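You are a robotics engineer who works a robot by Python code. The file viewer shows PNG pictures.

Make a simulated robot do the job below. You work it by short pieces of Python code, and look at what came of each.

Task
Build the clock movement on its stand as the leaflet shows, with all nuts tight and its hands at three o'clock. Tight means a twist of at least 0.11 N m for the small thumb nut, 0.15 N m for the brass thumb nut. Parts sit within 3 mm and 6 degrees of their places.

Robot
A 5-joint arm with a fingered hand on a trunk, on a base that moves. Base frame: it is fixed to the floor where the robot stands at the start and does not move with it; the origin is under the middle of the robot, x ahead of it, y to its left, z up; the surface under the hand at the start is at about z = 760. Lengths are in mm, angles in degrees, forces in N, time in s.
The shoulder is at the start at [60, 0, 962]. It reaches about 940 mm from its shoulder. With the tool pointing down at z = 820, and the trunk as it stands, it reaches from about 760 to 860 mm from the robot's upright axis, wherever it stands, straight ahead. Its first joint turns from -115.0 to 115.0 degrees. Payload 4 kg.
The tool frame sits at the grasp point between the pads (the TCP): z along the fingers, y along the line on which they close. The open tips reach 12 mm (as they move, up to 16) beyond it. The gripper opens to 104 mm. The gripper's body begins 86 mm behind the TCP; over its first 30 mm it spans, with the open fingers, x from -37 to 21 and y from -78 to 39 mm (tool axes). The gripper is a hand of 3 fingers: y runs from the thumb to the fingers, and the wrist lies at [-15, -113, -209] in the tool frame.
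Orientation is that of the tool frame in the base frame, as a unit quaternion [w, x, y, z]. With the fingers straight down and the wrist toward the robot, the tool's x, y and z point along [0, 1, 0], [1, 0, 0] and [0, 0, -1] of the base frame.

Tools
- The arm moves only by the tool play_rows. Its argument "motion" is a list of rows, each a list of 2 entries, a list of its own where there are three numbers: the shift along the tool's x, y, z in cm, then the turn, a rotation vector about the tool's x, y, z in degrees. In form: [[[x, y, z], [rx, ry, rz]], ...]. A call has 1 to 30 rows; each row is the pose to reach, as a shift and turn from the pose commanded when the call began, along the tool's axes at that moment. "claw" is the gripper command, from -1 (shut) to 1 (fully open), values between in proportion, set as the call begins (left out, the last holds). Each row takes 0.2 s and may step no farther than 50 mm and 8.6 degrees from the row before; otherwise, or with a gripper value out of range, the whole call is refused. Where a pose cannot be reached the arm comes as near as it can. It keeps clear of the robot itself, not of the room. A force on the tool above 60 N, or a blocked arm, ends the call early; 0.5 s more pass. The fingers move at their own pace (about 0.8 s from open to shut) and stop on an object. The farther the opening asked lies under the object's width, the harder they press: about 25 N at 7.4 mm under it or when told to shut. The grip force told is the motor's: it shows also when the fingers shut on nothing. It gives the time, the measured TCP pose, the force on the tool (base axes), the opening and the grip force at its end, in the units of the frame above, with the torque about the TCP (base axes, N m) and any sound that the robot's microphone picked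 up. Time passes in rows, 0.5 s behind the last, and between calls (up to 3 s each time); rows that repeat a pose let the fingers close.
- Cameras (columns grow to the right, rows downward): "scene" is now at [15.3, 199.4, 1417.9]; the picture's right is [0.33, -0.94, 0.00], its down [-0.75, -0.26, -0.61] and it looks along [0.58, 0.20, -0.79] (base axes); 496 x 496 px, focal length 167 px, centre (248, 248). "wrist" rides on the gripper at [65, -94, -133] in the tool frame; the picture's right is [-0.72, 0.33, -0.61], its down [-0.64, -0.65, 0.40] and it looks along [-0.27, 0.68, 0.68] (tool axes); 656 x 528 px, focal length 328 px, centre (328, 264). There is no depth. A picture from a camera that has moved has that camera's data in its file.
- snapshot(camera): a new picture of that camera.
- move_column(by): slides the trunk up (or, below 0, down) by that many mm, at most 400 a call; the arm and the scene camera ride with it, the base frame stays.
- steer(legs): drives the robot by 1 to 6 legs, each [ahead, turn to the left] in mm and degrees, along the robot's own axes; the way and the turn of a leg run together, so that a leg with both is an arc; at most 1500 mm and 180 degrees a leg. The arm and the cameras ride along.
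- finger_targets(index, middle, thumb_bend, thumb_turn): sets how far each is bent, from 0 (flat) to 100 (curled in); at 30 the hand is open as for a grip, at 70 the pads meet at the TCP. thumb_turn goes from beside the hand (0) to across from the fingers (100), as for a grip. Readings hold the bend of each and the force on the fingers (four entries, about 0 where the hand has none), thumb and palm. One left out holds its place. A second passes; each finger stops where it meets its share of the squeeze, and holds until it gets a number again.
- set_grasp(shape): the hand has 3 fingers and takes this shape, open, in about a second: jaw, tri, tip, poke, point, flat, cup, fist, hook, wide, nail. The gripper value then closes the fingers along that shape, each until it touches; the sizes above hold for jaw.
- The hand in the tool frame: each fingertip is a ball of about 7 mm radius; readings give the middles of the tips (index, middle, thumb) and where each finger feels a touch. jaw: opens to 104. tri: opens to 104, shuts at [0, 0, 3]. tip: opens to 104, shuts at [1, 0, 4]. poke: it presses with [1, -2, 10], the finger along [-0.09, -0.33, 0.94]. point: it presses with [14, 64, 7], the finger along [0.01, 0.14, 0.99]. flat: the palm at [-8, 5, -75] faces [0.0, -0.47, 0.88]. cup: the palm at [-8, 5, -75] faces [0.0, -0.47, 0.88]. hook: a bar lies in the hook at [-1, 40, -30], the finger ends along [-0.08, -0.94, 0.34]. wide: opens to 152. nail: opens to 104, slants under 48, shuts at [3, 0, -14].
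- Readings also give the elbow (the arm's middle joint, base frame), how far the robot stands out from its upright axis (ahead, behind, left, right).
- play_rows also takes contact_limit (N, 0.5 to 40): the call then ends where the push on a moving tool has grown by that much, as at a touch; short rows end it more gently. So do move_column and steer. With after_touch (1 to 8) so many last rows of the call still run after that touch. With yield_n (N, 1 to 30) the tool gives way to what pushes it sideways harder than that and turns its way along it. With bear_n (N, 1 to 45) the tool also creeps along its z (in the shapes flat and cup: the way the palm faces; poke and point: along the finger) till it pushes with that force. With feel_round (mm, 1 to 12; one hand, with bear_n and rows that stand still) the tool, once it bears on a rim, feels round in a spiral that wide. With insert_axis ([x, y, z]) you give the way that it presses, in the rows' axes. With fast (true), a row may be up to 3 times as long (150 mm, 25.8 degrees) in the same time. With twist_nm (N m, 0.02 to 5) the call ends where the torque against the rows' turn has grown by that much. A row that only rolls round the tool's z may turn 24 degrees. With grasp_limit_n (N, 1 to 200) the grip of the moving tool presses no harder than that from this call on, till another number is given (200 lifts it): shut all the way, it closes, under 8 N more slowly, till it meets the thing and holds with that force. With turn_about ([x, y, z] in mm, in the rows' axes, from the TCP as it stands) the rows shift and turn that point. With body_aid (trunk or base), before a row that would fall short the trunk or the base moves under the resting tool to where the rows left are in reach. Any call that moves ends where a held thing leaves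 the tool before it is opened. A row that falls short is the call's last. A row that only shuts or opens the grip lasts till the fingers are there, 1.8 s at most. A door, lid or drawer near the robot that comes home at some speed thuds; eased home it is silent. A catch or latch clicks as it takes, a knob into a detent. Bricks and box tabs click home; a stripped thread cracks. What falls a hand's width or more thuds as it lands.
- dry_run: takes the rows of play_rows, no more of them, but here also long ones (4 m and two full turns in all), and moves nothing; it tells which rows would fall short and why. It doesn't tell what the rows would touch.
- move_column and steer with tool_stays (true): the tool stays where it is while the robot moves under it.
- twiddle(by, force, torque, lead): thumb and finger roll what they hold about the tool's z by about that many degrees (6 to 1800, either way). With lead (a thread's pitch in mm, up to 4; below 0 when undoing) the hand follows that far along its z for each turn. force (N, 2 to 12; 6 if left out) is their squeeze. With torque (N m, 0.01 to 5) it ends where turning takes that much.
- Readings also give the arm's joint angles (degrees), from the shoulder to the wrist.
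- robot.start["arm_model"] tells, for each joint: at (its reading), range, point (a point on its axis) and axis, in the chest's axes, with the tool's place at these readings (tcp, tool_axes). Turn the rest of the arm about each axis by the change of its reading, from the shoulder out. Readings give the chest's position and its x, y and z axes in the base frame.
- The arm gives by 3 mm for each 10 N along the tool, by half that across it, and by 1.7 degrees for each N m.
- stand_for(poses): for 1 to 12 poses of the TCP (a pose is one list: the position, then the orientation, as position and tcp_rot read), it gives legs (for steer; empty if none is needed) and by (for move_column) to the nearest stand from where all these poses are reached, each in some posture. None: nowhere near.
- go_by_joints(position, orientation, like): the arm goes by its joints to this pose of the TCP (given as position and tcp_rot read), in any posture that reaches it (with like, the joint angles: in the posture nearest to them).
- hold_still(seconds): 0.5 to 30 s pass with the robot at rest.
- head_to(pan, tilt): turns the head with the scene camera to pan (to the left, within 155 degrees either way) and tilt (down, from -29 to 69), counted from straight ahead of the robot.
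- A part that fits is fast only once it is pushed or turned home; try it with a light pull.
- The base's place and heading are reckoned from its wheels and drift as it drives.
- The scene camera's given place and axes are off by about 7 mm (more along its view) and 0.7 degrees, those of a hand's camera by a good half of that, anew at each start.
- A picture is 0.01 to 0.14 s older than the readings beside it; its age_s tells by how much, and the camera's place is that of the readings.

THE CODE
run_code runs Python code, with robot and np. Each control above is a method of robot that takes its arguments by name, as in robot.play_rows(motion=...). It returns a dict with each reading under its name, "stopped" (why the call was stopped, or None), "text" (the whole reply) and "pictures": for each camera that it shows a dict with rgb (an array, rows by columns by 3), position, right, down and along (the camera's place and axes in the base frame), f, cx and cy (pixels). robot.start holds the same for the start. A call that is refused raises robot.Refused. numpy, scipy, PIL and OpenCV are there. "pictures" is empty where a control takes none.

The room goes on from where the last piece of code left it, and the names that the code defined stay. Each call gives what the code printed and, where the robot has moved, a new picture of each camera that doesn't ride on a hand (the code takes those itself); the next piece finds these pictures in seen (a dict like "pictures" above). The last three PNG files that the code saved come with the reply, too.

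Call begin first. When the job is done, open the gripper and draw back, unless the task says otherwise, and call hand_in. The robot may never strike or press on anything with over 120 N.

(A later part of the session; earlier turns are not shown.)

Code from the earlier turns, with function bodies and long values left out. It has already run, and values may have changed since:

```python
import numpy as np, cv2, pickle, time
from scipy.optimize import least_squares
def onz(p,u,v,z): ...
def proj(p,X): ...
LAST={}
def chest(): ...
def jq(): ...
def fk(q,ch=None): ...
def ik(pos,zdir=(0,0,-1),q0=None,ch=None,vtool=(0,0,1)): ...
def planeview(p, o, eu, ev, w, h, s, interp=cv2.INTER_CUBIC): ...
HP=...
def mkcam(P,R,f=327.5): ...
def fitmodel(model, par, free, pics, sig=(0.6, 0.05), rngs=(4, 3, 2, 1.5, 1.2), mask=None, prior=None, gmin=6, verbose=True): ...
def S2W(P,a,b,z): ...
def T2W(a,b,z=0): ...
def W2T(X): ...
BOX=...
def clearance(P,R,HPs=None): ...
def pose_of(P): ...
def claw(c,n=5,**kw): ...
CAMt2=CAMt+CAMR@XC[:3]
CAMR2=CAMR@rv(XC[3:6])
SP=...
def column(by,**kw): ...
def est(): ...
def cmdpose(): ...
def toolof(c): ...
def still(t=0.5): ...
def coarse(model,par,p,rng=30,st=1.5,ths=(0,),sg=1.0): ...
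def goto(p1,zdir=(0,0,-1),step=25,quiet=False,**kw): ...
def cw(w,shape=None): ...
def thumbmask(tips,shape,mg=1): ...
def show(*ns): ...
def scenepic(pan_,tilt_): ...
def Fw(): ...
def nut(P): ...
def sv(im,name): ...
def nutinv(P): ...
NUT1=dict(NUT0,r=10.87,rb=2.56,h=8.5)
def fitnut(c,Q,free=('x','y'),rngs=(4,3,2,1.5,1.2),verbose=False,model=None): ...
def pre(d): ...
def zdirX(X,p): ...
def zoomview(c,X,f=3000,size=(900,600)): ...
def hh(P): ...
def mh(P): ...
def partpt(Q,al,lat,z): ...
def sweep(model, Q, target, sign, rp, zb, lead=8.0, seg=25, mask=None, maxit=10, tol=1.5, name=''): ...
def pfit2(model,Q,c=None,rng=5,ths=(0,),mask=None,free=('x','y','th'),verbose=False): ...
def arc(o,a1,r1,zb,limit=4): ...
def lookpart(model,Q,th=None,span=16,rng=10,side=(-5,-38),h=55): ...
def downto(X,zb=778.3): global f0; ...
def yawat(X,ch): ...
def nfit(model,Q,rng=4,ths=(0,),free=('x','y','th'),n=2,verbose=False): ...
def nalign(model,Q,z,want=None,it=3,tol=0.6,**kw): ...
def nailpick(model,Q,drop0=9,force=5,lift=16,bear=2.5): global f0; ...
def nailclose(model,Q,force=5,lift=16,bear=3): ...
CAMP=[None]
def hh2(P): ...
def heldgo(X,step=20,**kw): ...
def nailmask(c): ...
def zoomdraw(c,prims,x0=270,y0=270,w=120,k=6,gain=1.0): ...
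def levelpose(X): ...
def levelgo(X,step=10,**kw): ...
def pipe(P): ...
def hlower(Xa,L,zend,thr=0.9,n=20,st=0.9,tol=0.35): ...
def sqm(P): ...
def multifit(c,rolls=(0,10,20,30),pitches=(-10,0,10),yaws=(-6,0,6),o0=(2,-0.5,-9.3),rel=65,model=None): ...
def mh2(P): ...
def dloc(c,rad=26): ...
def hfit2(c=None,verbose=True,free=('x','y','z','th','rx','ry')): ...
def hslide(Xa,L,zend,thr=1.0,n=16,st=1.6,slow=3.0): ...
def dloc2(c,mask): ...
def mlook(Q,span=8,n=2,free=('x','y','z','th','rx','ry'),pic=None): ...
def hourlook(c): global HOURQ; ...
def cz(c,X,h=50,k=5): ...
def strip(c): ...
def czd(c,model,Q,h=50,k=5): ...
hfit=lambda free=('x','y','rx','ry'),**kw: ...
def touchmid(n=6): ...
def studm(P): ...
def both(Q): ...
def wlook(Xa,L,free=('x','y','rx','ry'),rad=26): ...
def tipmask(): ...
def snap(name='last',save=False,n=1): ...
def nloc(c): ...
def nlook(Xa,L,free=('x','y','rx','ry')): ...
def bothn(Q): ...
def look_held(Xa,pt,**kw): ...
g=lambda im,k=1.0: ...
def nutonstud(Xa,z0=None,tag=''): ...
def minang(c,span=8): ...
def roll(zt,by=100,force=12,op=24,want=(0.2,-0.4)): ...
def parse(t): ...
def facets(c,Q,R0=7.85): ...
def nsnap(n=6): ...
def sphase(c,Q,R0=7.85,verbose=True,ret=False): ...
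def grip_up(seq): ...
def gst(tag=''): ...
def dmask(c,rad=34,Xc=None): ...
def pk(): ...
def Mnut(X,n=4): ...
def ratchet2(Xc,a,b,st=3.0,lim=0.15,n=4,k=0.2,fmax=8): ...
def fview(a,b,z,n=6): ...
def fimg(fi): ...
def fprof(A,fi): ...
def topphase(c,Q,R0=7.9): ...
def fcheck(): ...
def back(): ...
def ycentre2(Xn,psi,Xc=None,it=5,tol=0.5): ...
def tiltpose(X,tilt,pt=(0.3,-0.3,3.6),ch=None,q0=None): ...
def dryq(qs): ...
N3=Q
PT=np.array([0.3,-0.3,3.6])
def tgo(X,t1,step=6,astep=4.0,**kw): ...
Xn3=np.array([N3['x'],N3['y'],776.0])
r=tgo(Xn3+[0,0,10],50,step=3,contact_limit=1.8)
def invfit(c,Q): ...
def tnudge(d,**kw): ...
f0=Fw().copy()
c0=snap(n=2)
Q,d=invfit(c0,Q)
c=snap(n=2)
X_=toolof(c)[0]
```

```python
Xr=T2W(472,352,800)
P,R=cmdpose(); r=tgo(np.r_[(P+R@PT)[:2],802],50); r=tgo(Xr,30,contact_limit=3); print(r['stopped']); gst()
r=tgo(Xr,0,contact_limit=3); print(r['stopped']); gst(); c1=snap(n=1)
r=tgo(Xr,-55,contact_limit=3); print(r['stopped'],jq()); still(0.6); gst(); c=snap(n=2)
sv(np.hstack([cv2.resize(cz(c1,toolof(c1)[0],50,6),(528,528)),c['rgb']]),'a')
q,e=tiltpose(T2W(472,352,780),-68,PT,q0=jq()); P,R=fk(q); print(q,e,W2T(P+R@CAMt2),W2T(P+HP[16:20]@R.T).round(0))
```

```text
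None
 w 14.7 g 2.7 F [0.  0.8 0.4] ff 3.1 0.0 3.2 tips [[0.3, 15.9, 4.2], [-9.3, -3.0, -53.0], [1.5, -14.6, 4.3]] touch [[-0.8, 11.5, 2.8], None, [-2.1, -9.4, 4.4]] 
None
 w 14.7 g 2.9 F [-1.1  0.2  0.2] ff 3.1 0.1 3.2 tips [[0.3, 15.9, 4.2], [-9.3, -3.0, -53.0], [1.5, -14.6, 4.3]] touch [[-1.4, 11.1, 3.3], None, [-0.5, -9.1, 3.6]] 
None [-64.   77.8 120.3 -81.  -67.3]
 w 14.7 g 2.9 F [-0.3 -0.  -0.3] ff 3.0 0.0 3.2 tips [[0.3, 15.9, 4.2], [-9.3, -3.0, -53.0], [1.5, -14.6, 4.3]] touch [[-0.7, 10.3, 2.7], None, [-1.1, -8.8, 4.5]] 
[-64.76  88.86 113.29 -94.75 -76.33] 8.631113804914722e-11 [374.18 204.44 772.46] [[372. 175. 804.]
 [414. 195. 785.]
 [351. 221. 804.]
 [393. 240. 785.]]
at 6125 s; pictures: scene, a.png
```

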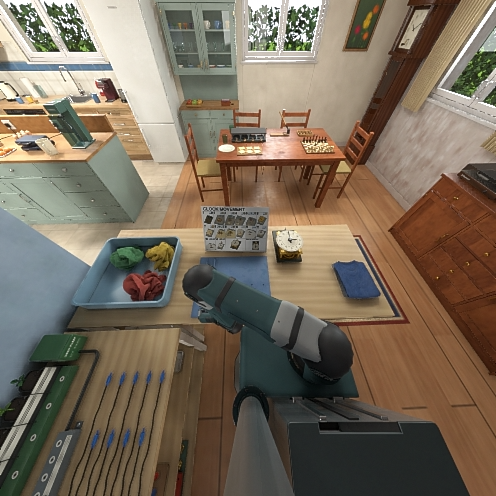

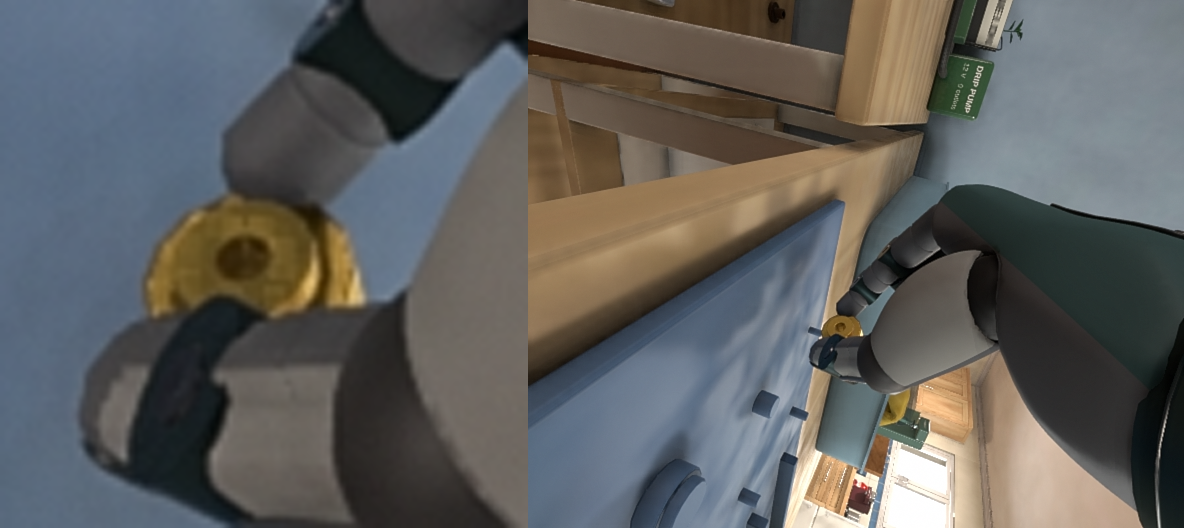

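```python
r=tgo(T2W(461,352,800),-68,contact_limit=2.5); print(r['stopped'],jq()); still(0.8); f0=Fw().copy()
r=tgo(T2W(461,352,786),-68,step=2.5,contact_limit=1.5); print(r['stopped']); still(0.8); gst()
c=snap(n=2); sv(c['rgb'],'a')
```

```text
None [-65.8  86.  116.9 -95.8 -76.6]
None
 w 14.7 g 2.7 F [-0.6 -0.2 -0.2] ff 3.1 0.1 3.2 tips [[0.3, 15.9, 4.2], [-9.3, -3.0, -53.0], [1.5, -14.6, 4.3]] touch [[-1.4, 10.8, 3.6], None, [-0.8, -9.0, 4.1]]
at 6130 s; pictures: scene, a.png
```

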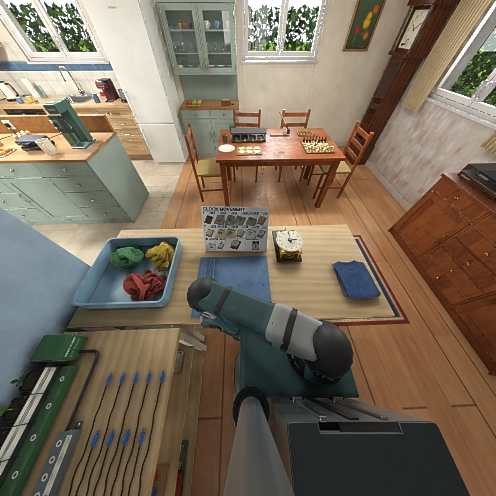

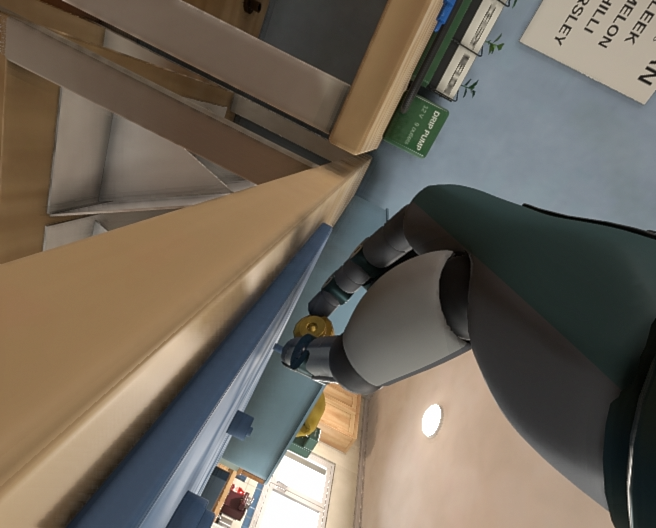

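```python
for i in range(12):
    tnudge([0,0,-2.0 if i<2 else -0.9]); still(0.7); F=Fw()-f0
    P,R=est(); print(W2T(P+R@PT).round(1),F.round(1),LAST.get('touch'))
    if F[2]>0.7 or np.linalg.norm(F)>1.8: break
c=snap(n=2); sv(np.hstack([cv2.resize(cz(c,toolof(c)[0],50,6),(528,528)),c['rgb']]),'a')
```

```text
[463.7 354.3 783.9] [ 0.1 -0.1  0.2] [[-1.1, 11.2, 3.0], None, [-0.5, -7.8, 3.6]]
[463.2 355.2 782.1] [-0.1 -0.2  0.4] [[-1.3, 10.6, 3.4], None, [-0.6, -9.5, 4.1]]
[463.2 355.2 782.1] [-0.2 -0.3  0.1] [[-0.9, 11.4, 3.1], None, [-0.6, -9.2, 4.2]]
[463.2 355.  780.8] [-0.7 -0.1  0. ] [[-0.9, 10.7, 2.6], None, [-0.7, -8.5, 3.8]]
[463.2 355.  780.8] [ 0.4 -0.1  0.4] [[-1.3, 11.2, 3.4], None, [-1.1, -9.8, 4.3]]
[463.4 354.9 779.5] [0.2 0.  0.3] [[-0.5, 10.9, 3.2], None, [-0.9, -8.2, 4.1]]
[464.1 355.1 777.8] [-0.1 -0.6  0.2] [[-0.9, 11.1, 2.6], None, [-1.3, -9.0, 3.8]]
[464.3 355.4 777.5] [-0.3 -0.3  1.3] [[-0.7, 10.6, 3.1], None, [0.2, -9.0, 4.4]]
at 6139 s; pictures: scene, a.png
```

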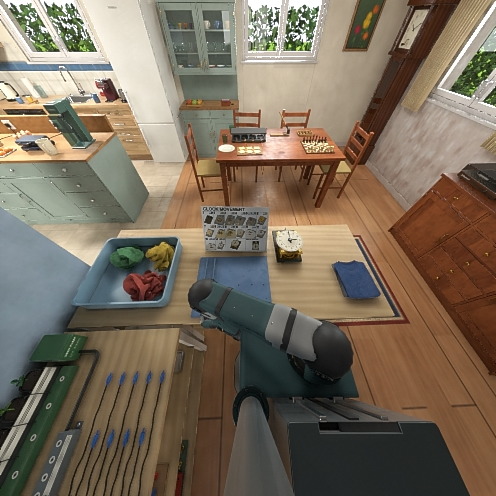

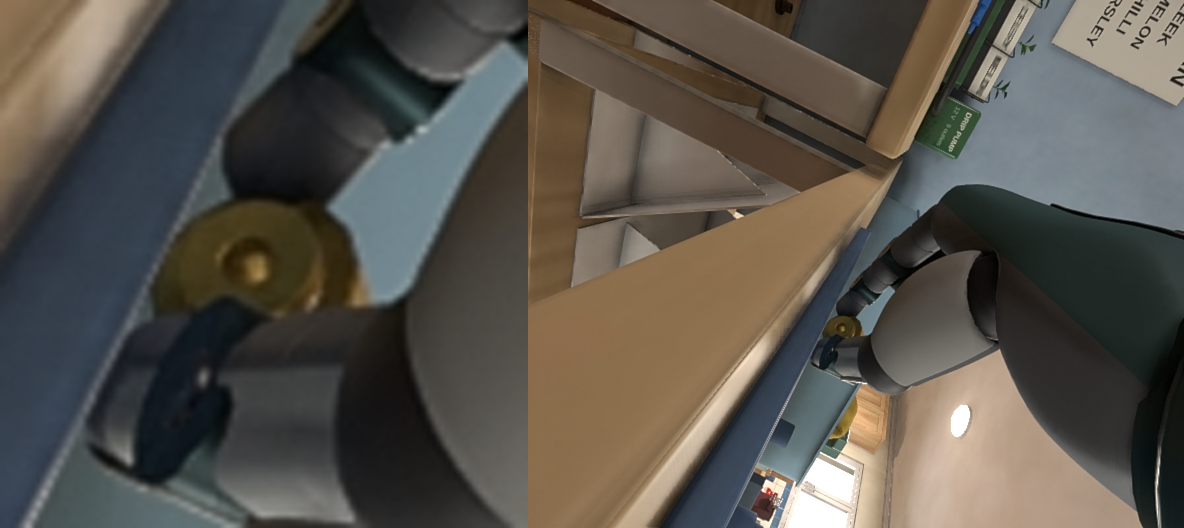

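```python
claw(cw(38),6); still(1.0); gst(); c1=snap(n=2)
r=tnudge([0,0,25],contact_limit=3); print(r['stopped'])
r=tgo(T2W(461,352,825),0,contact_limit=4); print(r['stopped']); still(0.6)
c=snap(n=2); sv(np.hstack([cv2.resize(cz(c1,toolof(c1)[0],50,6),(528,528)),c['rgb']]),'a')
```

```text
w 38.9 g 0.0 F [0.2 0.3 0.3] ff 0.0 0.0 0.1 tips [[-0.5, 25.9, 3.4], [-8.6, -3.8, -47.0], [0.2, -27.5, 3.2]] touch None 
None
None
at 6152 s; pictures: scene, a.png
```

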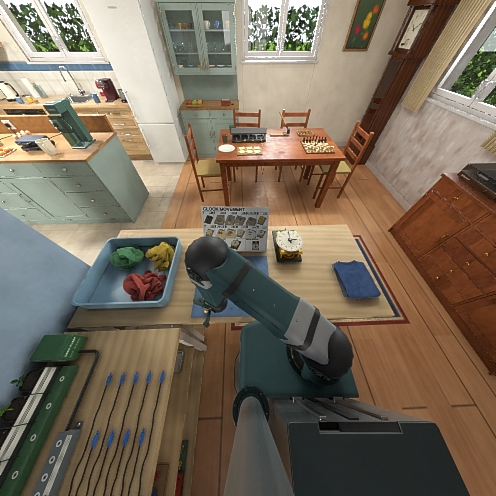

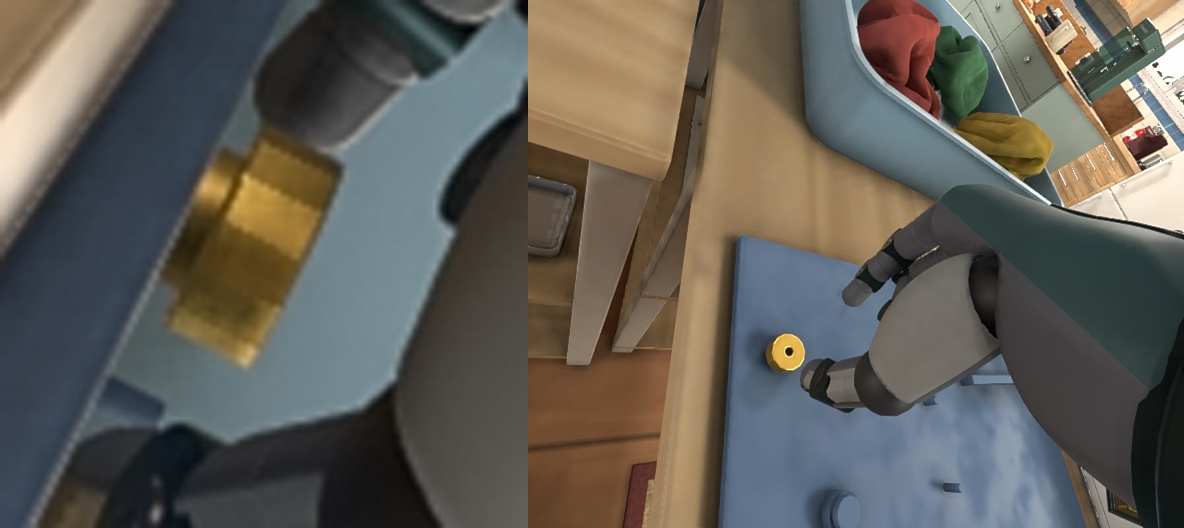

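```python
X=onz(c,258+2,351,779); Q=coarse(nut,dict(NUT1,x=X[0],y=X[1],z=779.0),c,6,ths=(0,)); N3U=fitnut(c,Q); print(W2T(pose_of(N3U)[0]),fitmodel.med)
XB=T2W(496.5,103.8,791)
for z in (770,800,850,900):
    q,e=ik(np.r_[XB[:2],z]); print(z,q.round(1),round(e,1))
r=goto(T2W(500,300,880),step=15,quiet=True)
r=goto(T2W(540,150,870),step=20,quiet=True); print(r['stopped'],jq()); still(0.8)
cB1=snap(n=3); sv(cB1['rgb'],'a')
```

```text
[457.73 352.96 779.  ] 0.26202290970552733
770 [-28.4  74.5 136.7 -68.2   0. ] 0.0
800 [-28.4  68.8 141.2 -67.    0. ] 0.0
850 [-28.4  58.6 147.  -62.4  -0. ] 5.3
900 [-28.7  47.8 147.  -49.2  -0.4] 36.0
None [-32.   50.5 141.1 -48.7   0.2]
at 6156 s; pictures: scene, a.png
```

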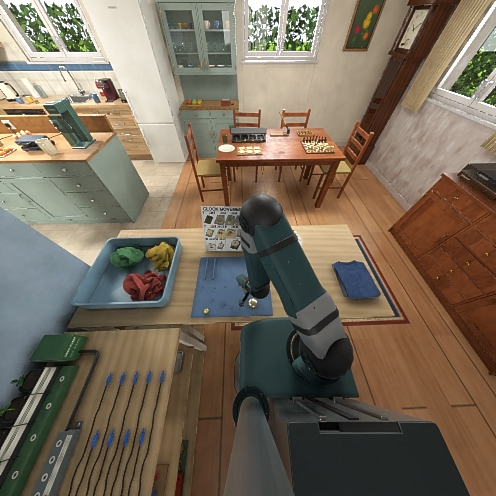

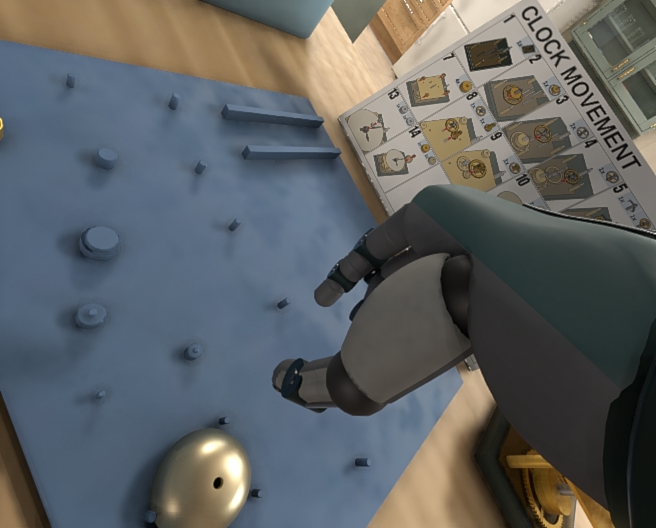

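```python
XP=S2W(SP,126.2,0,851.3)
for dzc in (0,-30,30):
    c_,C_=chest(); ch=(c_+[0,0,dzc],C_)
    print(dzc,[ (z,ik(np.r_[XP[:2],z],ch=ch)[0][2].round(0),round(ik(np.r_[XP[:2],z],ch=ch)[1],1)) for z in (815,830,850,900,940)])
r=column(110); print(W2T(est()[0]))
r=goto(T2W(515,75,850),step=20,quiet=True); print(r['stopped'],jq()); still(0.8)
cB1=snap(n=3)
P,zd=T2W(560,70,835),zdirX(T2W(560,70,835),25)
print(ik(P,zd)); 
sv(cB1['rgb'],'a'); show('zdirX')
```

```text
0 [(815, np.float64(39.0), np.float64(0.0)), (830, np.float64(42.0), np.float64(0.0)), (850, np.float64(45.0), np.float64(0.0)), (900, np.float64(52.0), np.float64(0.0)), (940, np.float64(55.0), np.float64(0.0))]
-30 [(815, np.float64(45.0), np.float64(0.0)), (830, np.float64(47.0), np.float64(0.0)), (850, np.float64(50.0), np.float64(0.0)), (900, np.float64(55.0), np.float64(0.0)), (940, np.float64(57.0), np.float64(0.0))]
30 [(815, np.float64(29.0), np.float64(0.0)), (830, np.float64(35.0), np.float64(0.0)), (850, np.float64(40.0), np.float64(0.0)), (900, np.float64(48.0), np.float64(0.0)), (940, np.float64(53.0), np.float64(0.0))]
chest [259.4, 173.2, 1356.4] None
[543.45 153.41 979.66]
None [-21.8  79.7 131.8 -68.8   0.2]
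(array([-18.42,  71.43, 115.63, -19.06,   0.37]), np.float64(0.0031713637854046102))
## zdirX (X, p) b=chest()[0]; uu=(X-b); uu[2]=0; uu=(uu/=np.linalg.norm(uu)); return ((-np.sin(np.radians(p))*uu)+[0,0,-np.cos(np.radians(p))])
at 6161 s; pictures: scene, a.png
```

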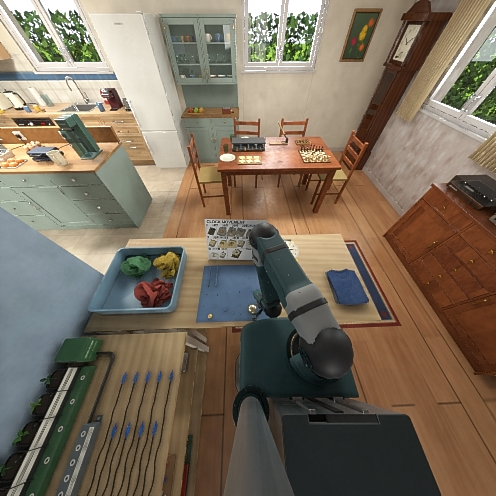

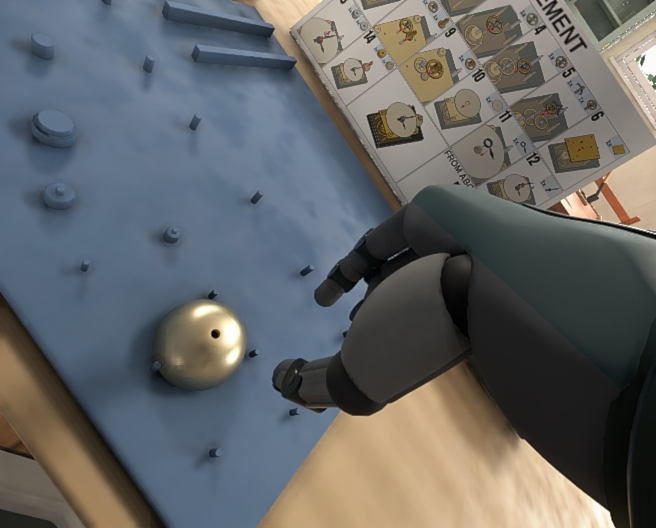

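```python
r=goto(T2W(440,40,850),step=15,quiet=True); print(r['stopped'],jq())
r=goto(T2W(440,40,812),step=8,quiet=True,contact_limit=2.5); print(r['stopped'],jq()); still(0.8)
cB2=snap(n=3)
r=goto(T2W(440,40,860),step=10,quiet=True)
Xv=T2W(500,180,830)
for t in (-45,-55):
    q,e=tiltpose(Xv,t,PT); P,R=fk(q); cc=mkcam(P+R@CAMt2,R@CAMR2); print(t,q.round(0),round(e,1),W2T(P+R@CAMt2).round(0),proj(cc,XB-[0,0,12]).round(0),round(clearance(P,R),0))
sv(np.hstack([cz(cB1,XB-[0,0,12],70,4),cz(cB2,XB-[0,0,12],70,4)]),'a')
```

```text
None [-20.1  88.6 138.4 -84.1  -0.1]
None [-20.3  94.3 131.8 -83.3   0.1]
-45 [-46.  92. 122. -90. -59.] 0.0 [356.  91. 882.] [130. 447.] -18.0
-55 [ -47.   98.  119. -100.  -67.] 0.0 [357.  79. 856.] [116. 433.] -20.0
at 6168 s; pictures: scene, a.png
```

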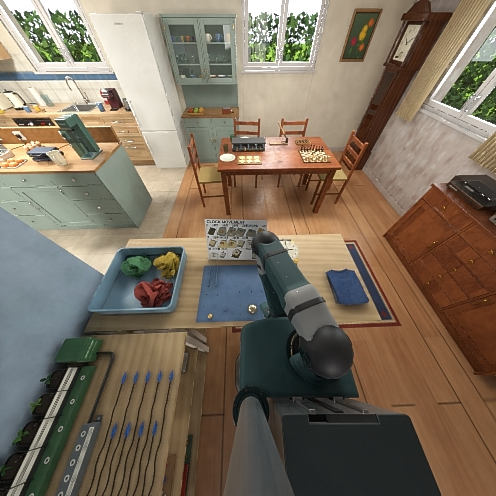

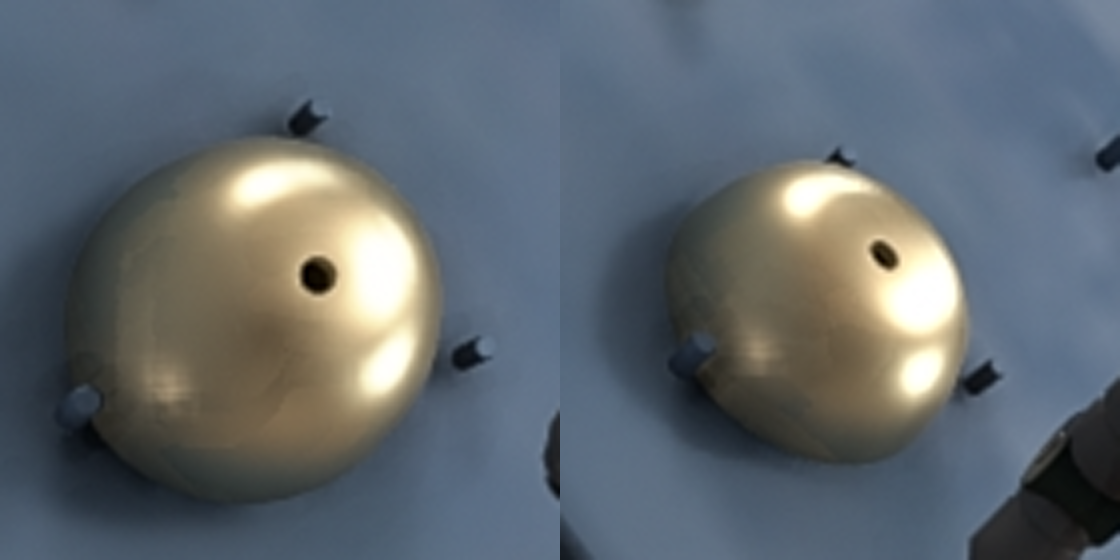

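```python
r=goto(T2W(490,220,870),step=20,quiet=True); print(r['stopped'])
Xv=T2W(485,215,822)
qs=[]; q=jq()
for t in (-15,-30,-45,-58):
    q,e=tiltpose(Xv+[0,0,45],t,PT,q0=q); qs.append(q)
q,e=tiltpose(Xv,-58,PT,q0=q); qs.append(q); P,R=fk(q); cc=mkcam(P+R@CAMt2,R@CAMR2); print(q.round(0),W2T(P+R@CAMt2).round(0),proj(cc,XB-[0,0,12]).round(0))
H_=W2T(P+HP@R.T); print(H_[H_[:,2]<815].round(0))
print(dryq(qs))
```

```text
None
[ -53.  100.  115. -100.  -69.] [354.  97. 841.] [ 45. 563.]
[[483. 190. 796.]
 [474. 239. 796.]
 [365.  74. 805.]
 [357. 123. 805.]]
every row is in reach
fingertips at the last pose, as now bent (base frame): [[414.0, 561.0, 822.0], [399.0, 514.0, 857.0], [443.0, 517.0, 823.0]]
at 6170 s; pictures: scene
```

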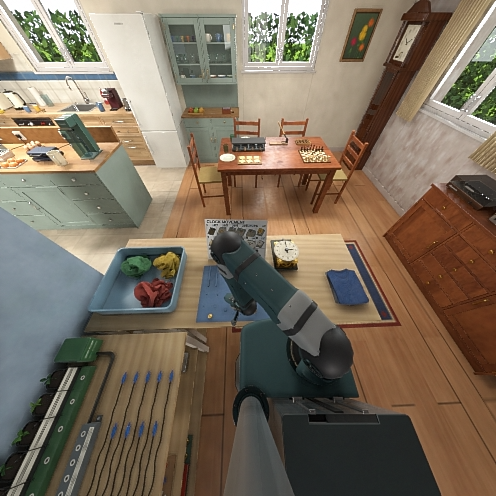

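```python
Xv=T2W(470,165,830)
q,e=tiltpose(Xv,-58,PT,q0=q); P,R=fk(q); cc=mkcam(P+R@CAMt2,R@CAMR2); print(q.round(0),W2T(P+R@CAMt2).round(0),proj(cc,XB-[0,0,12]).round(0)); H_=W2T(P+HP@R.T); print(H_[H_[:,2]<815].round(0)); print(dryq([q])[:60])
r=tgo(Xv+[0,0,40],-58,step=10,contact_limit=4); print(r['stopped'])
r=tgo(Xv,-58,contact_limit=2); print(r['stopped']); still(0.8)
cB3=snap(n=4)
r=tgo(Xv+[0,0,45],-58); r=tgo(T2W(490,130,875),0,step=10); print(r['stopped'])
sv(np.hstack([cB3['rgb'],cv2.resize(cz(cB3,XB-[0,0,12],80,4),(528,528))]),'a')
```

```text
[ -49.  103.  119. -108.  -69.] [332.  56. 849.] [154. 424.]
[[466. 140. 804.]
 [461. 189. 804.]
 [342.  32. 813.]
 [336.  81. 813.]]
would fall short: row 1 (row 1: the arm can't take that pose
None
None
None
at 6186 s; pictures: scene, a.png
```

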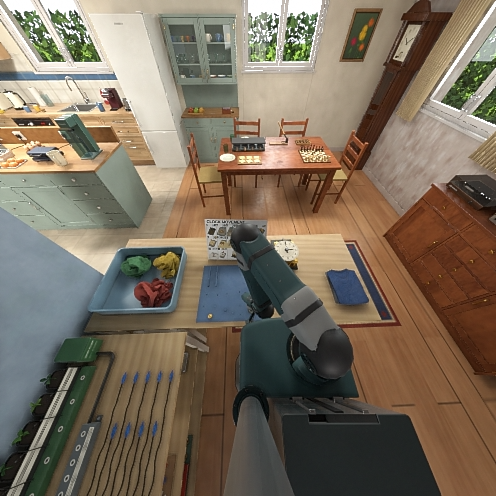

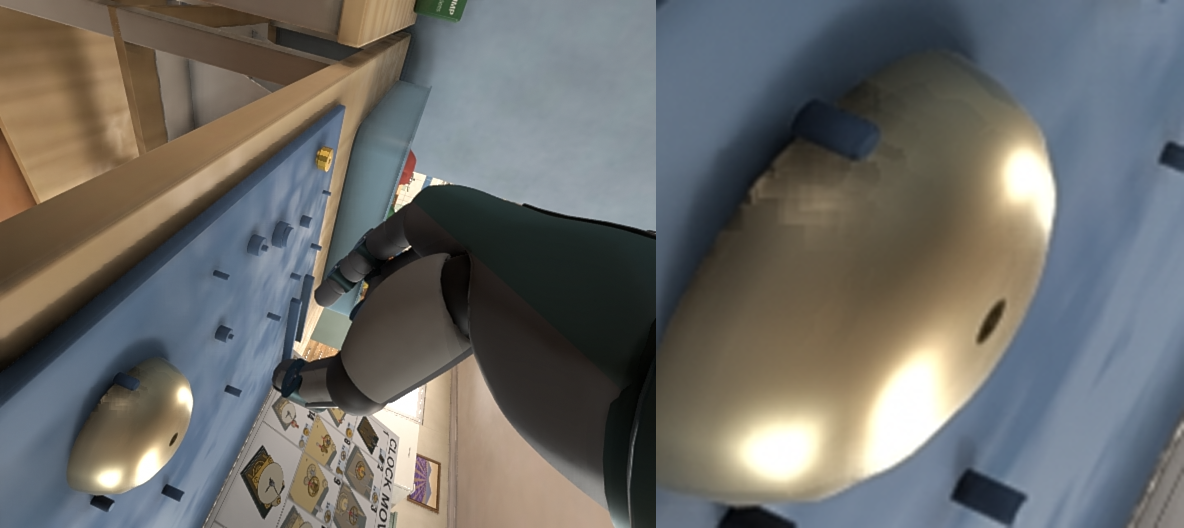

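```python
def darkcentre(c,p0,rad=7):
    x,y=int(p0[0]),int(p0[1]); w=c['rgb'][y-rad:y+rad+1,x-rad:x+rad+1].astype(float).mean(2)
    t=(np.percentile(w,60)+w.min())/2; m=np.clip(t-w,0,(t-w.min())*0.5)
    yy,xx=np.mgrid[y-rad:y+rad+1,x-rad:x+rad+1]
    return np.array([(xx*m).sum()/m.sum()+0.5,(yy*m).sum()/m.sum()+0.5]),np.sqrt((w<t).sum()/np.pi)
def rayof(c,p):
    d=np.array(c['along'])+np.array(c['right'])*(p[0]-c['cx'])/c['f']+np.array(c['down'])*(p[1]-c['cy'])/c['f']; return d/np.linalg.norm(d)
hs=[]
for cc,p0 in ((cB1,(215,333)),(cB2,None),(cB3,(173,439))):
    if p0 is None:
        p=proj(cc,XB-[0,0,12]); p0=(int(p[0])-70+(885-560)/4,int(p[1])-70+254/4)
    p,rr=darkcentre(cc,p0); hs.append((cc,p)); print(p,rr)
A_=np.zeros((3,3)); b_=np.zeros(3)
for cc,p in hs:
    d=rayof(cc,p); M_=np.eye(3)-np.outer(d,d); A_+=M_; b_+=M_@cc['position']
XH_=np.linalg.solve(A_,b_); print(W2T(XH_),[(proj(cc,XH_)-p).round(1) for cc,p in hs])
zv=zoomview(cB3,XH_-[0,0,11],f=2200,size=(1100,600)); 
im=zv['rgb'].copy()
d=XH_-zv['position']; D=np.linalg.norm(d); print(D,np.degrees(np.arcsin(-d[2]/D)))
for z in (767.3,772.3,777.3,782.3,787.3):
    ex=np.cross(d,[0,0,1]); ex/=np.linalg.norm(ex)
    for r_ in range(-30,31,5):
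        p=proj(zv,np.r_[XH_[:2],z]+ex*r_); cv2.circle(im,(int(p[0]),int(p[1])),2,(255,0,0),-1)
sv(im,'a')
```

```text
[215.27 334.09] 4.296739856991561
[293.06 219.87] 3.0901936161855166
[173.63 439.42] 3.6996385101659595
[495.63 101.49 792.16] [array([0. , 0.1]), array([0.7, 0.4]), array([ 0.5, -1.5])]
179.50173657210507 18.462518783969863
at 6186 s; pictures: a.png
```

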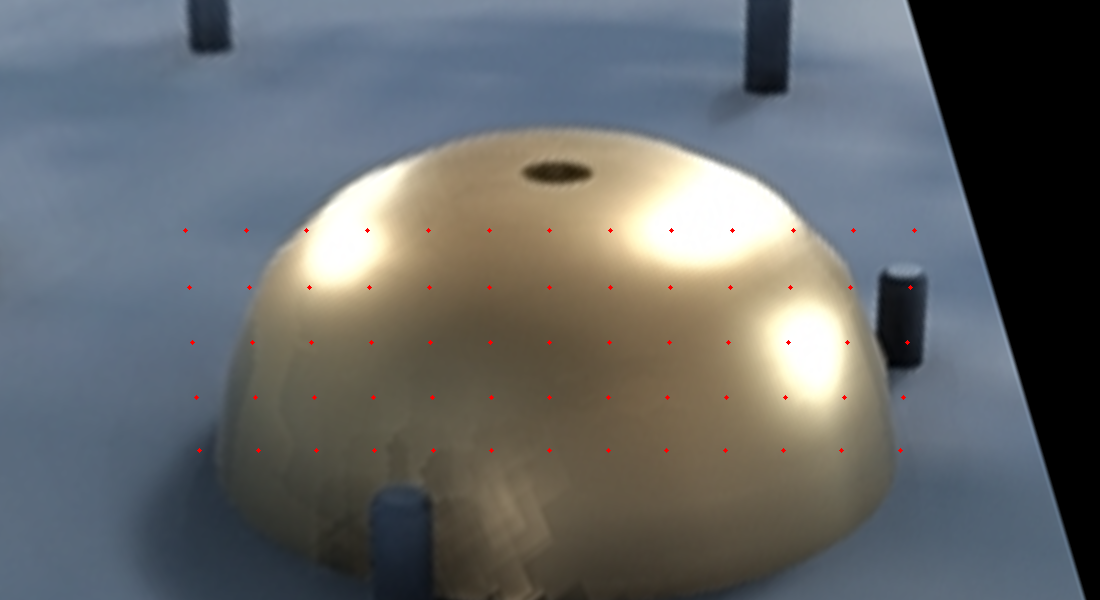

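```python
for n in ['scenepic','floorview','scfix','moveto','driveto','swing','legc','tuck']:
    try:
        print('#####',n); show(n)
    except Exception as e: print(n,'ERR',e)
print(LAST['stands out'],BOX)
```

```text
##### scenepic
## scenepic (pan_, tilt_) upd(robot.head_to(pan=pan_,tilt=tilt_)); still(0.5); p_=dict(robot.snapshot(camera='scene')['pictures']['scene']); Rg=Rz(G['th']); p_.update(position=((Rg@p_['position'])+G['t']),right=(Rg@p_['right']),down=(Rg@p_['down']),along=(Rg@p_['along'])); return p_ 

##### floorview
## floorview (p, ac=-100, bc=-500, w=1800, s=0.45) im=planeview(p,T2W(ac,bc,0),T2W(0,-1,0),T2W(-1,0,0),w,w,s).copy(); f={return (int((((bc-b)+(w/2))*s)),int((((ac-a)+(w/2))*s)))}; L160:; a=each(((179, -37), (-85, -37), (-85, -660), (28, -586)))#0; b=#1; cv2.circle(im,f(a,b),int((340*s)),(255, 255, 0),1); ->L160; L258:; ?; cv2.line(im,f(400,400),f(400,-650),(255, 0, 0),1); return im 

##### scfix
## scfix (pp) p_=dict(pp); Rg=Rz(G['th']); p_.update(position=((Rg@p_['position'])+G['t']),right=(Rg@p_['right']),down=(Rg@p_['down']),along=(Rg@p_['along'])); return p_ 

##### moveto
## moveto (a, b, h, back=None) B=baseT(); d=(np.array([a,b])-B[:2]); D=np.linalg.norm(d); hd=np.degrees(np.arctan2(d[1],d[0])); cf=(abs(wrap((hd-B[2])))+abs(wrap((h-hd)))); cb=(abs(wrap(((hd+180)-B[2])))+abs(wrap(((h-hd)-180)))); NOT_NONE back ->L460; back=(cb<(cf-1)); L460:; ifnot (D>3) ->L1014; ifnot back ->L516; <wrap((hd+180))>->L518; L516:; L518:; hd2=hd; r=steer([[0,wrap((hd2-B[2]))]]); ifnot r['stopped'] ->L598; LOAD_ASSERTION_ERROR ; RAISE_VARARGS ; L598:; e=wrap((hd2-baseT()[2])); ifnot (abs(e)>1.0) ->L718; ifnot (D>100) ->L718; steer([[0,e]]); L718:; B=baseT(); r=steer([[((np.array([a,b])-B[:2])@[np.cos(np.radians(B[2])),np.sin(np.radians(B[2]))]),0]]); ifnot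 r['stopped'] ->L1014; LOAD_ASSERTION_ERROR ; RAISE_VARARGS ; L1014:; L1036:; i=each(range(2)); e=wrap((h-baseT()[2])); if (abs(e)>0.8) ->L1126; ->L1036; L1126:; r=steer([[0,e]]); if r['stopped'] ->L1176; ->L1036; L1176:; LOAD_ASSERTION_ERROR ; RAISE_VARARGS ; L1180:; ?; print('baseT',baseT(),'shoulder',shoulderT()); return None 

##### driveto
## driveto (a, b, hd=None) p=baseT(); d=(np.array([a,b])-p[:2]); h=np.degrees(np.arctan2(d[1],d[0])); ifnot (abs(wrap((h-p[2])))>0.8) ->L282; leg(0,wrap((h-p[2]))); L282:; p=baseT(); d=(np.array([a,b])-p[:2]); leg((d@[np.cos(np.radians(p[2])),np.sin(np.radians(p[2]))])); _IF_NONE hd ->L632; leg(0,wrap((hd-baseT()[2]))); return None; L632:; return None 

##### swing
## swing (dj, step=1.5) P=cmdpose()#0; R=#1; c=chest()#0; C=#1; sh_=(c+(C@np.array([]+(60, 0, 0.0)))); n=int(np.ceil((abs(dj)/step))); out=[]; L224:; i=each(range(1,(n+1))); s=(i/n); s=((0.5*s)+(0.5*(0.5-(0.5*np.cos((np.pi*s)))))); Rr=rv((C[(:,2)]*(-dj*s))); out.append(((sh_+(Rr@(P-sh_))),(Rr@R))); ->L224; L452:; ?; return runposes(out) 

##### legc
## legc (d, t, **kw) r=leg(*(d,t),**{}+kw); p=fixlevel(); return r 

##### tuck
## tuck (j0=0, r=470, z=1120) P=cmdpose()#0; R=#1; ifnot (P[2]<960) ->L82; nudge([0,0,(960-P[2])],step=20); L82:; c=chest()#0; C=#1; az=np.radians(-jq()[0]); X=(c+(C@[(60+(r*np.cos(az))),(r*np.sin(az)),0])); X[2]=z; q=ik(X)#0; e=#1; if (e<0.5) ->L336; LOAD_ASSERTION_ERROR ; RAISE_VARARGS ; L336:; gojoint(q); q[0]=j0; gojoint(q); return None 

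[424.0, 286.0, 326.0, 326.0] [(395, 1100, -900, 1100, 760), (415, 815, -8, 440, 824), (755, 1030, -228, -58, 895), (450, 800, -620, -330, 800), (380, 950, 560, 1100, 880)]
at 6186 s; pictures: none, as the robot has not moved
```

```python
r=goto(T2W(560,200,1000),step=25,quiet=True)
p1=scenepic(-50,45); p2=scenepic(-120,50); scenepic(0,55)
def grid(p,z,ac,bc,w,s):
    im=planeview(p,T2W(ac,bc,z),T2W(0,-1,0),T2W(-1,0,0),w,w,s).copy()
    f=lambda a,b:(int((bc-b+w/2)*s),int((ac-a+w/2)*s))
    for a in range(-1000,2100,250):
        for b in range(-2500,1100,250):
            x,y=f(a,b)
            if 0<=x<w*s and 0<=y<w*s:
                cv2.circle(im,(x,y),2,(255,255,0),-1)
                if a%500==0 and b%500==0: cv2.putText(im,'%d,%d'%(a,b),(x+3,y-3),0,0.35,(255,255,255),1)
    return im
sv(np.hstack([p1['rgb'],p2['rgb']]),'a')
sv(np.hstack([grid(p1,0,400,-900,2400,0.3),grid(p1,760,600,-500,1600,0.45)]),'b')
```

```text
at 6196 s; pictures: scene, a.png, b.png
```

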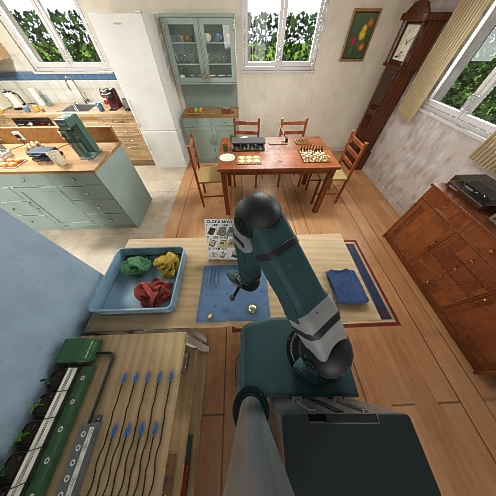

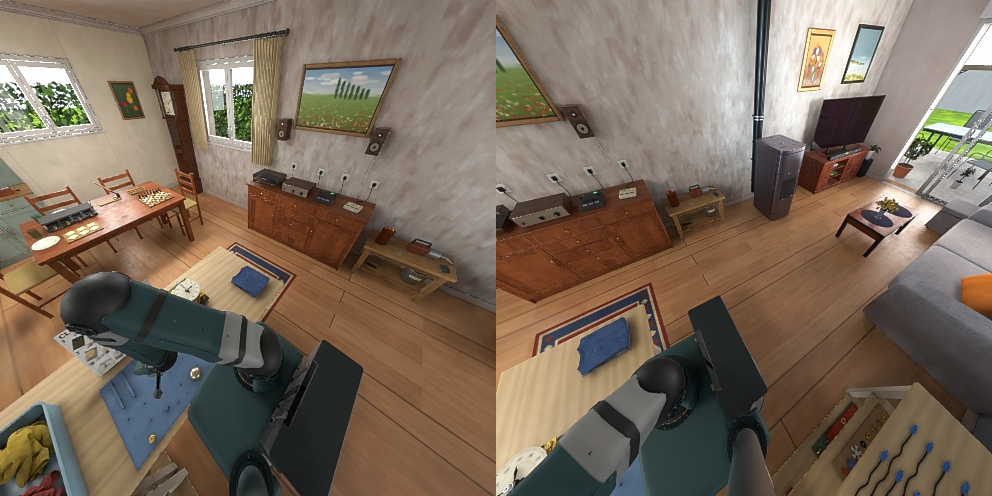

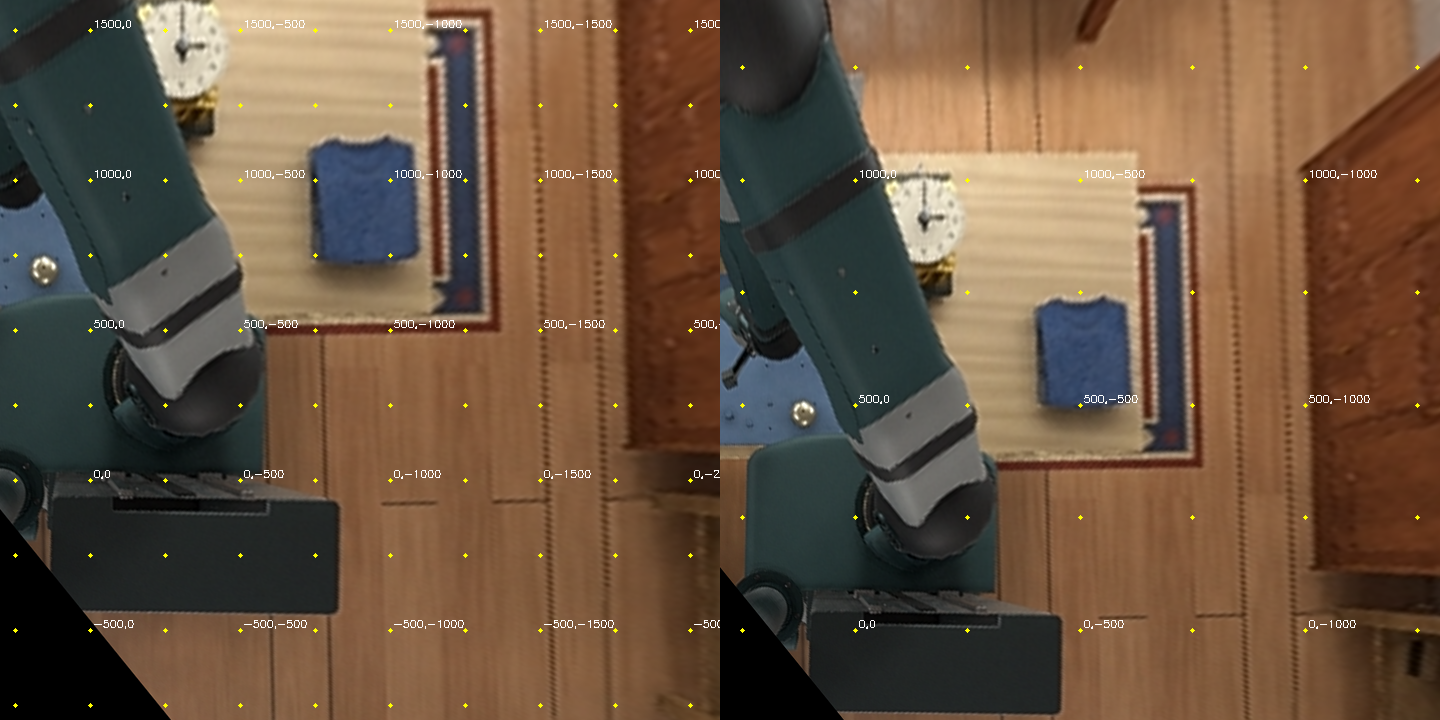

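```python
p=proj(cB1,XB-[0,0,12]); o1=np.array([int(p[0])-70,int(p[1])-70])
for px in ((316,110),(485,347),(92,400)):
    uu=o1+np.array(px)/4; X=onz(cB1,uu[0],uu[1],777.3); d=W2T(X-XH_); print(W2T(X).round(1),'r %.1f ang %.0f'%(np.hypot(d[0],d[1]),np.degrees(np.arctan2(d[1],d[0]))))
q,e=ik(np.r_[XH_[:2],781]); print('yaw',np.degrees(np.arctan2(*W2T(fk(q)[1][:,1])[1::-1])))
def bprof(P,n=24):
    t=np.linspace(0,np.pi/2,n); r=P['r']*np.cos(t)**(2/P['p']) ; z=-P['H']+P['H']*np.sin(t)**(2/P['q']); return np.nan_to_num(r),z
def bellsil(P,cam,n=48):
    o,R=pose_of(P); r,z=bprof(P,60); dr=np.gradient(r); dz=np.gradient(z); cl=R.T@(cam-o); pts=[]
    # outline = convex hull of the projected surface points
    A=np.linspace(0,2*np.pi,120,endpoint=False)
    S=np.stack([np.outer(r,np.cos(A)),np.outer(r,np.sin(A)),np.repeat(z[:,None],120,1)],-1).reshape(-1,3)
    w=-cl/np.linalg.norm(cl); e1=np.cross(w,[0,0,1.]); e1/=np.linalg.norm(e1); e2=np.cross(w,e1)
    D=S-cl; uv=np.c_[D@e1,D@e2]/(D@w)[:,None]; cen=uv[:120].mean(0)*0.5+uv[-1]*0.5
    B=np.linspace(0,2*np.pi,n,endpoint=False); k=((uv@np.stack([np.cos(B),np.sin(B)]))).argmax(0)
    return o+S[k]@R.T
def bell(P):
    o,R=pose_of(P); V=bellsil(P,CAMP[0]); pr=[('circ',o,P['rb'],16,R)]
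    for k in range(len(V)):
        if np.linalg.norm(V[k]-V[k-1])>0.3: pr.append(('seg',V[k-1],V[k],2))
    return pr,[]
BQ=dict(x=XH_[0],y=XH_[1],z=791.8,r=28.8,H=24.5,p=2.0,q=2.0,rb=2.8,rx=0,ry=0,th=0)
ims=[]
for cc in (cB3,cB2,cB1):
    CAMP[0]=cc['position']; c2=dict(cc); c2.pop('mask',None)
    Q,_=fitmodel(bell,BQ,['x','y','r','H','p','q','rb'] if cc is cB3 else ['x','y','r','rb'],[c2],sig=None,rngs=(4,3,2,1.5),gmin=2,verbose=False,prior=dict(x=3,y=3,r=2,H=2,p=0.5,q=0.5,rb=1))
    print({k:round(float(v_),2) for k,v_ in Q.items()},fitmodel.med,len(fitmodel.data[0][1]))
    if cc is cB3: BQ=dict(Q,x=BQ['x'],y=BQ['y'])
    ims.append(cv2.resize(czd(cc,bell,dict(Q),95,3),(500,500)))
sv(np.hstack(ims),'a')
```

```text
[519.  125.3 777.3] r 33.3 ang 45
[520.2  75.6 777.3] r 35.7 ang -46
[465.9 104.8 777.3] r 29.9 ang 174
yaw 27.02231753176454
{'x': 414.78, 'y': 292.37, 'z': 791.8, 'r': 28.98, 'H': 24.25, 'p': 1.4, 'q': 2.38, 'rb': 2.77, 'rx': 0.0, 'ry': 0.0, 'th': 0.0} 0.23134798564926645 102
{'x': 413.12, 'y': 292.37, 'z': 791.8, 'r': 28.89, 'H': 24.25, 'p': 1.4, 'q': 2.38, 'rb': 2.64, 'rx': 0.0, 'ry': 0.0, 'th': 0.0} 0.2044339037478896 106
{'x': 413.73, 'y': 292.18, 'z': 791.8, 'r': 29.05, 'H': 24.25, 'p': 1.4, 'q': 2.38, 'rb': 2.73, 'rx': 0.0, 'ry': 0.0, 'th': 0.0} 0.1835723181429384 106
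at 6196 s; pictures: a.png
```

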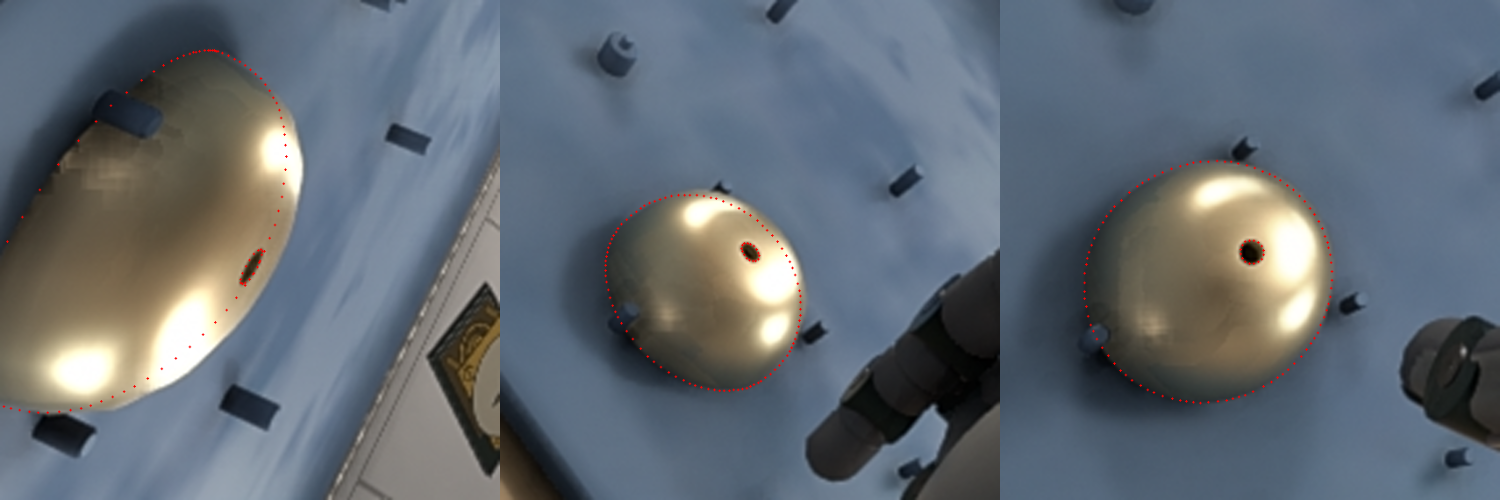

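```python
pts_=np.array([(217,445),(228,380),(245,325),(268,270),(300,228),(345,187),(410,155),(480,133),(555,127),(640,135),(700,152),(760,185),(810,228),(850,275),(872,325),(888,385),(894,450),(240,515),(320,562),(800,565),(870,515)],float)
def f_(x):
    Q=dict(BQ,x=x[0],y=x[1],r=x[2],H=x[3],p=x[4],q=x[5],z=x[6])
    r,z=bprof(Q,50); A=np.linspace(0,2*np.pi,120,endpoint=False)
    S=np.stack([np.outer(r,np.cos(A)),np.outer(r,np.sin(A)),np.repeat(z[:,None],120,1)],-1).reshape(-1,3)+pose_of(Q)[0]
    hull=cv2.convexHull(proj(zv,S).astype(np.float32))
    return np.r_[[cv2.pointPolygonTest(hull,(float(a),float(b)),True) for a,b in pts_],proj(zv,pose_of(Q)[0])-[557,172],0.5*(x[0]-414.3),0.5*(x[1]-292.3)]
s=least_squares(f_,[414.3,292.3,28.8,24.5,2.0,2.0,792],diff_step=None,x_scale=[1,1,1,1,.1,.1,1],jac='3-point',method='lm') if False else least_squares(lambda y:f_(y*np.array([1,1,1,1,.1,.1,1])+[414.3-10,292.3-10,28.8-10,24.5-10,1,1,782]),np.ones(7)*10,diff_step=0.01)
x=s.x*np.array([1,1,1,1,.1,.1,1])+[414.3-10,292.3-10,28.8-10,24.5-10,1,1,782]; print(x.round(2),s.fun.round(1))
BQ=dict(BQ,r=x[2],H=x[3],p=x[4],q=x[5],rb=2.75,x=413.6,y=292.3,z=767.3+x[3])
r_,z_=bprof(BQ,200)
for h in (0,3,6,8,10,12,15,20): 
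    i=np.argmin(abs(z_+BQ['H']-h)); print(h,round(r_[i],1),'slope %.0f'%np.degrees(np.arctan2(r_[i]-r_[i+1],z_[i+1]-z_[i])))
ims=[]
for cc in (cB3,cB2,cB1):
    CAMP[0]=cc['position']; c2=dict(cc); c2.pop('mask',None)
    Q,_=fitmodel(bell,BQ,['x','y'],[c2],sig=None,rngs=(3,2,1.5),gmin=2,verbose=False); print(W2T(pose_of(Q)[0]),fitmodel.med)
    ims.append(cv2.resize(czd(cc,bell,dict(Q),95,3),(500,500)))
sv(np.hstack(ims),'a')
```

```text
[414.44 292.1   28.89  24.45   3.73   1.49 792.31] [-0.7  0.8  1.2 -1.3  0.7  0.7  1.6 -3.2 -3.7 -2.3 -0.2  3.7  3.3 -2.8 -2.1 -0.6  1.9 -1.9  2.7 -2.2  1.2 -0.1 -3.3  0.1 -0.1]
0 28.9 slope 1
3 28.5 slope 10
6 27.9 slope 15
8 27.3 slope 18
10 26.6 slope 21
12 25.7 slope 25
15 24.2 slope 31
20 20.2 slope 49
[497.51 101.35 791.75] 0.20804983854479905
[495.81 102.05 791.75] 0.20366529153554097
[496.22 101.66 791.75] 0.2706082632530428
at 6196 s; pictures: a.png
```

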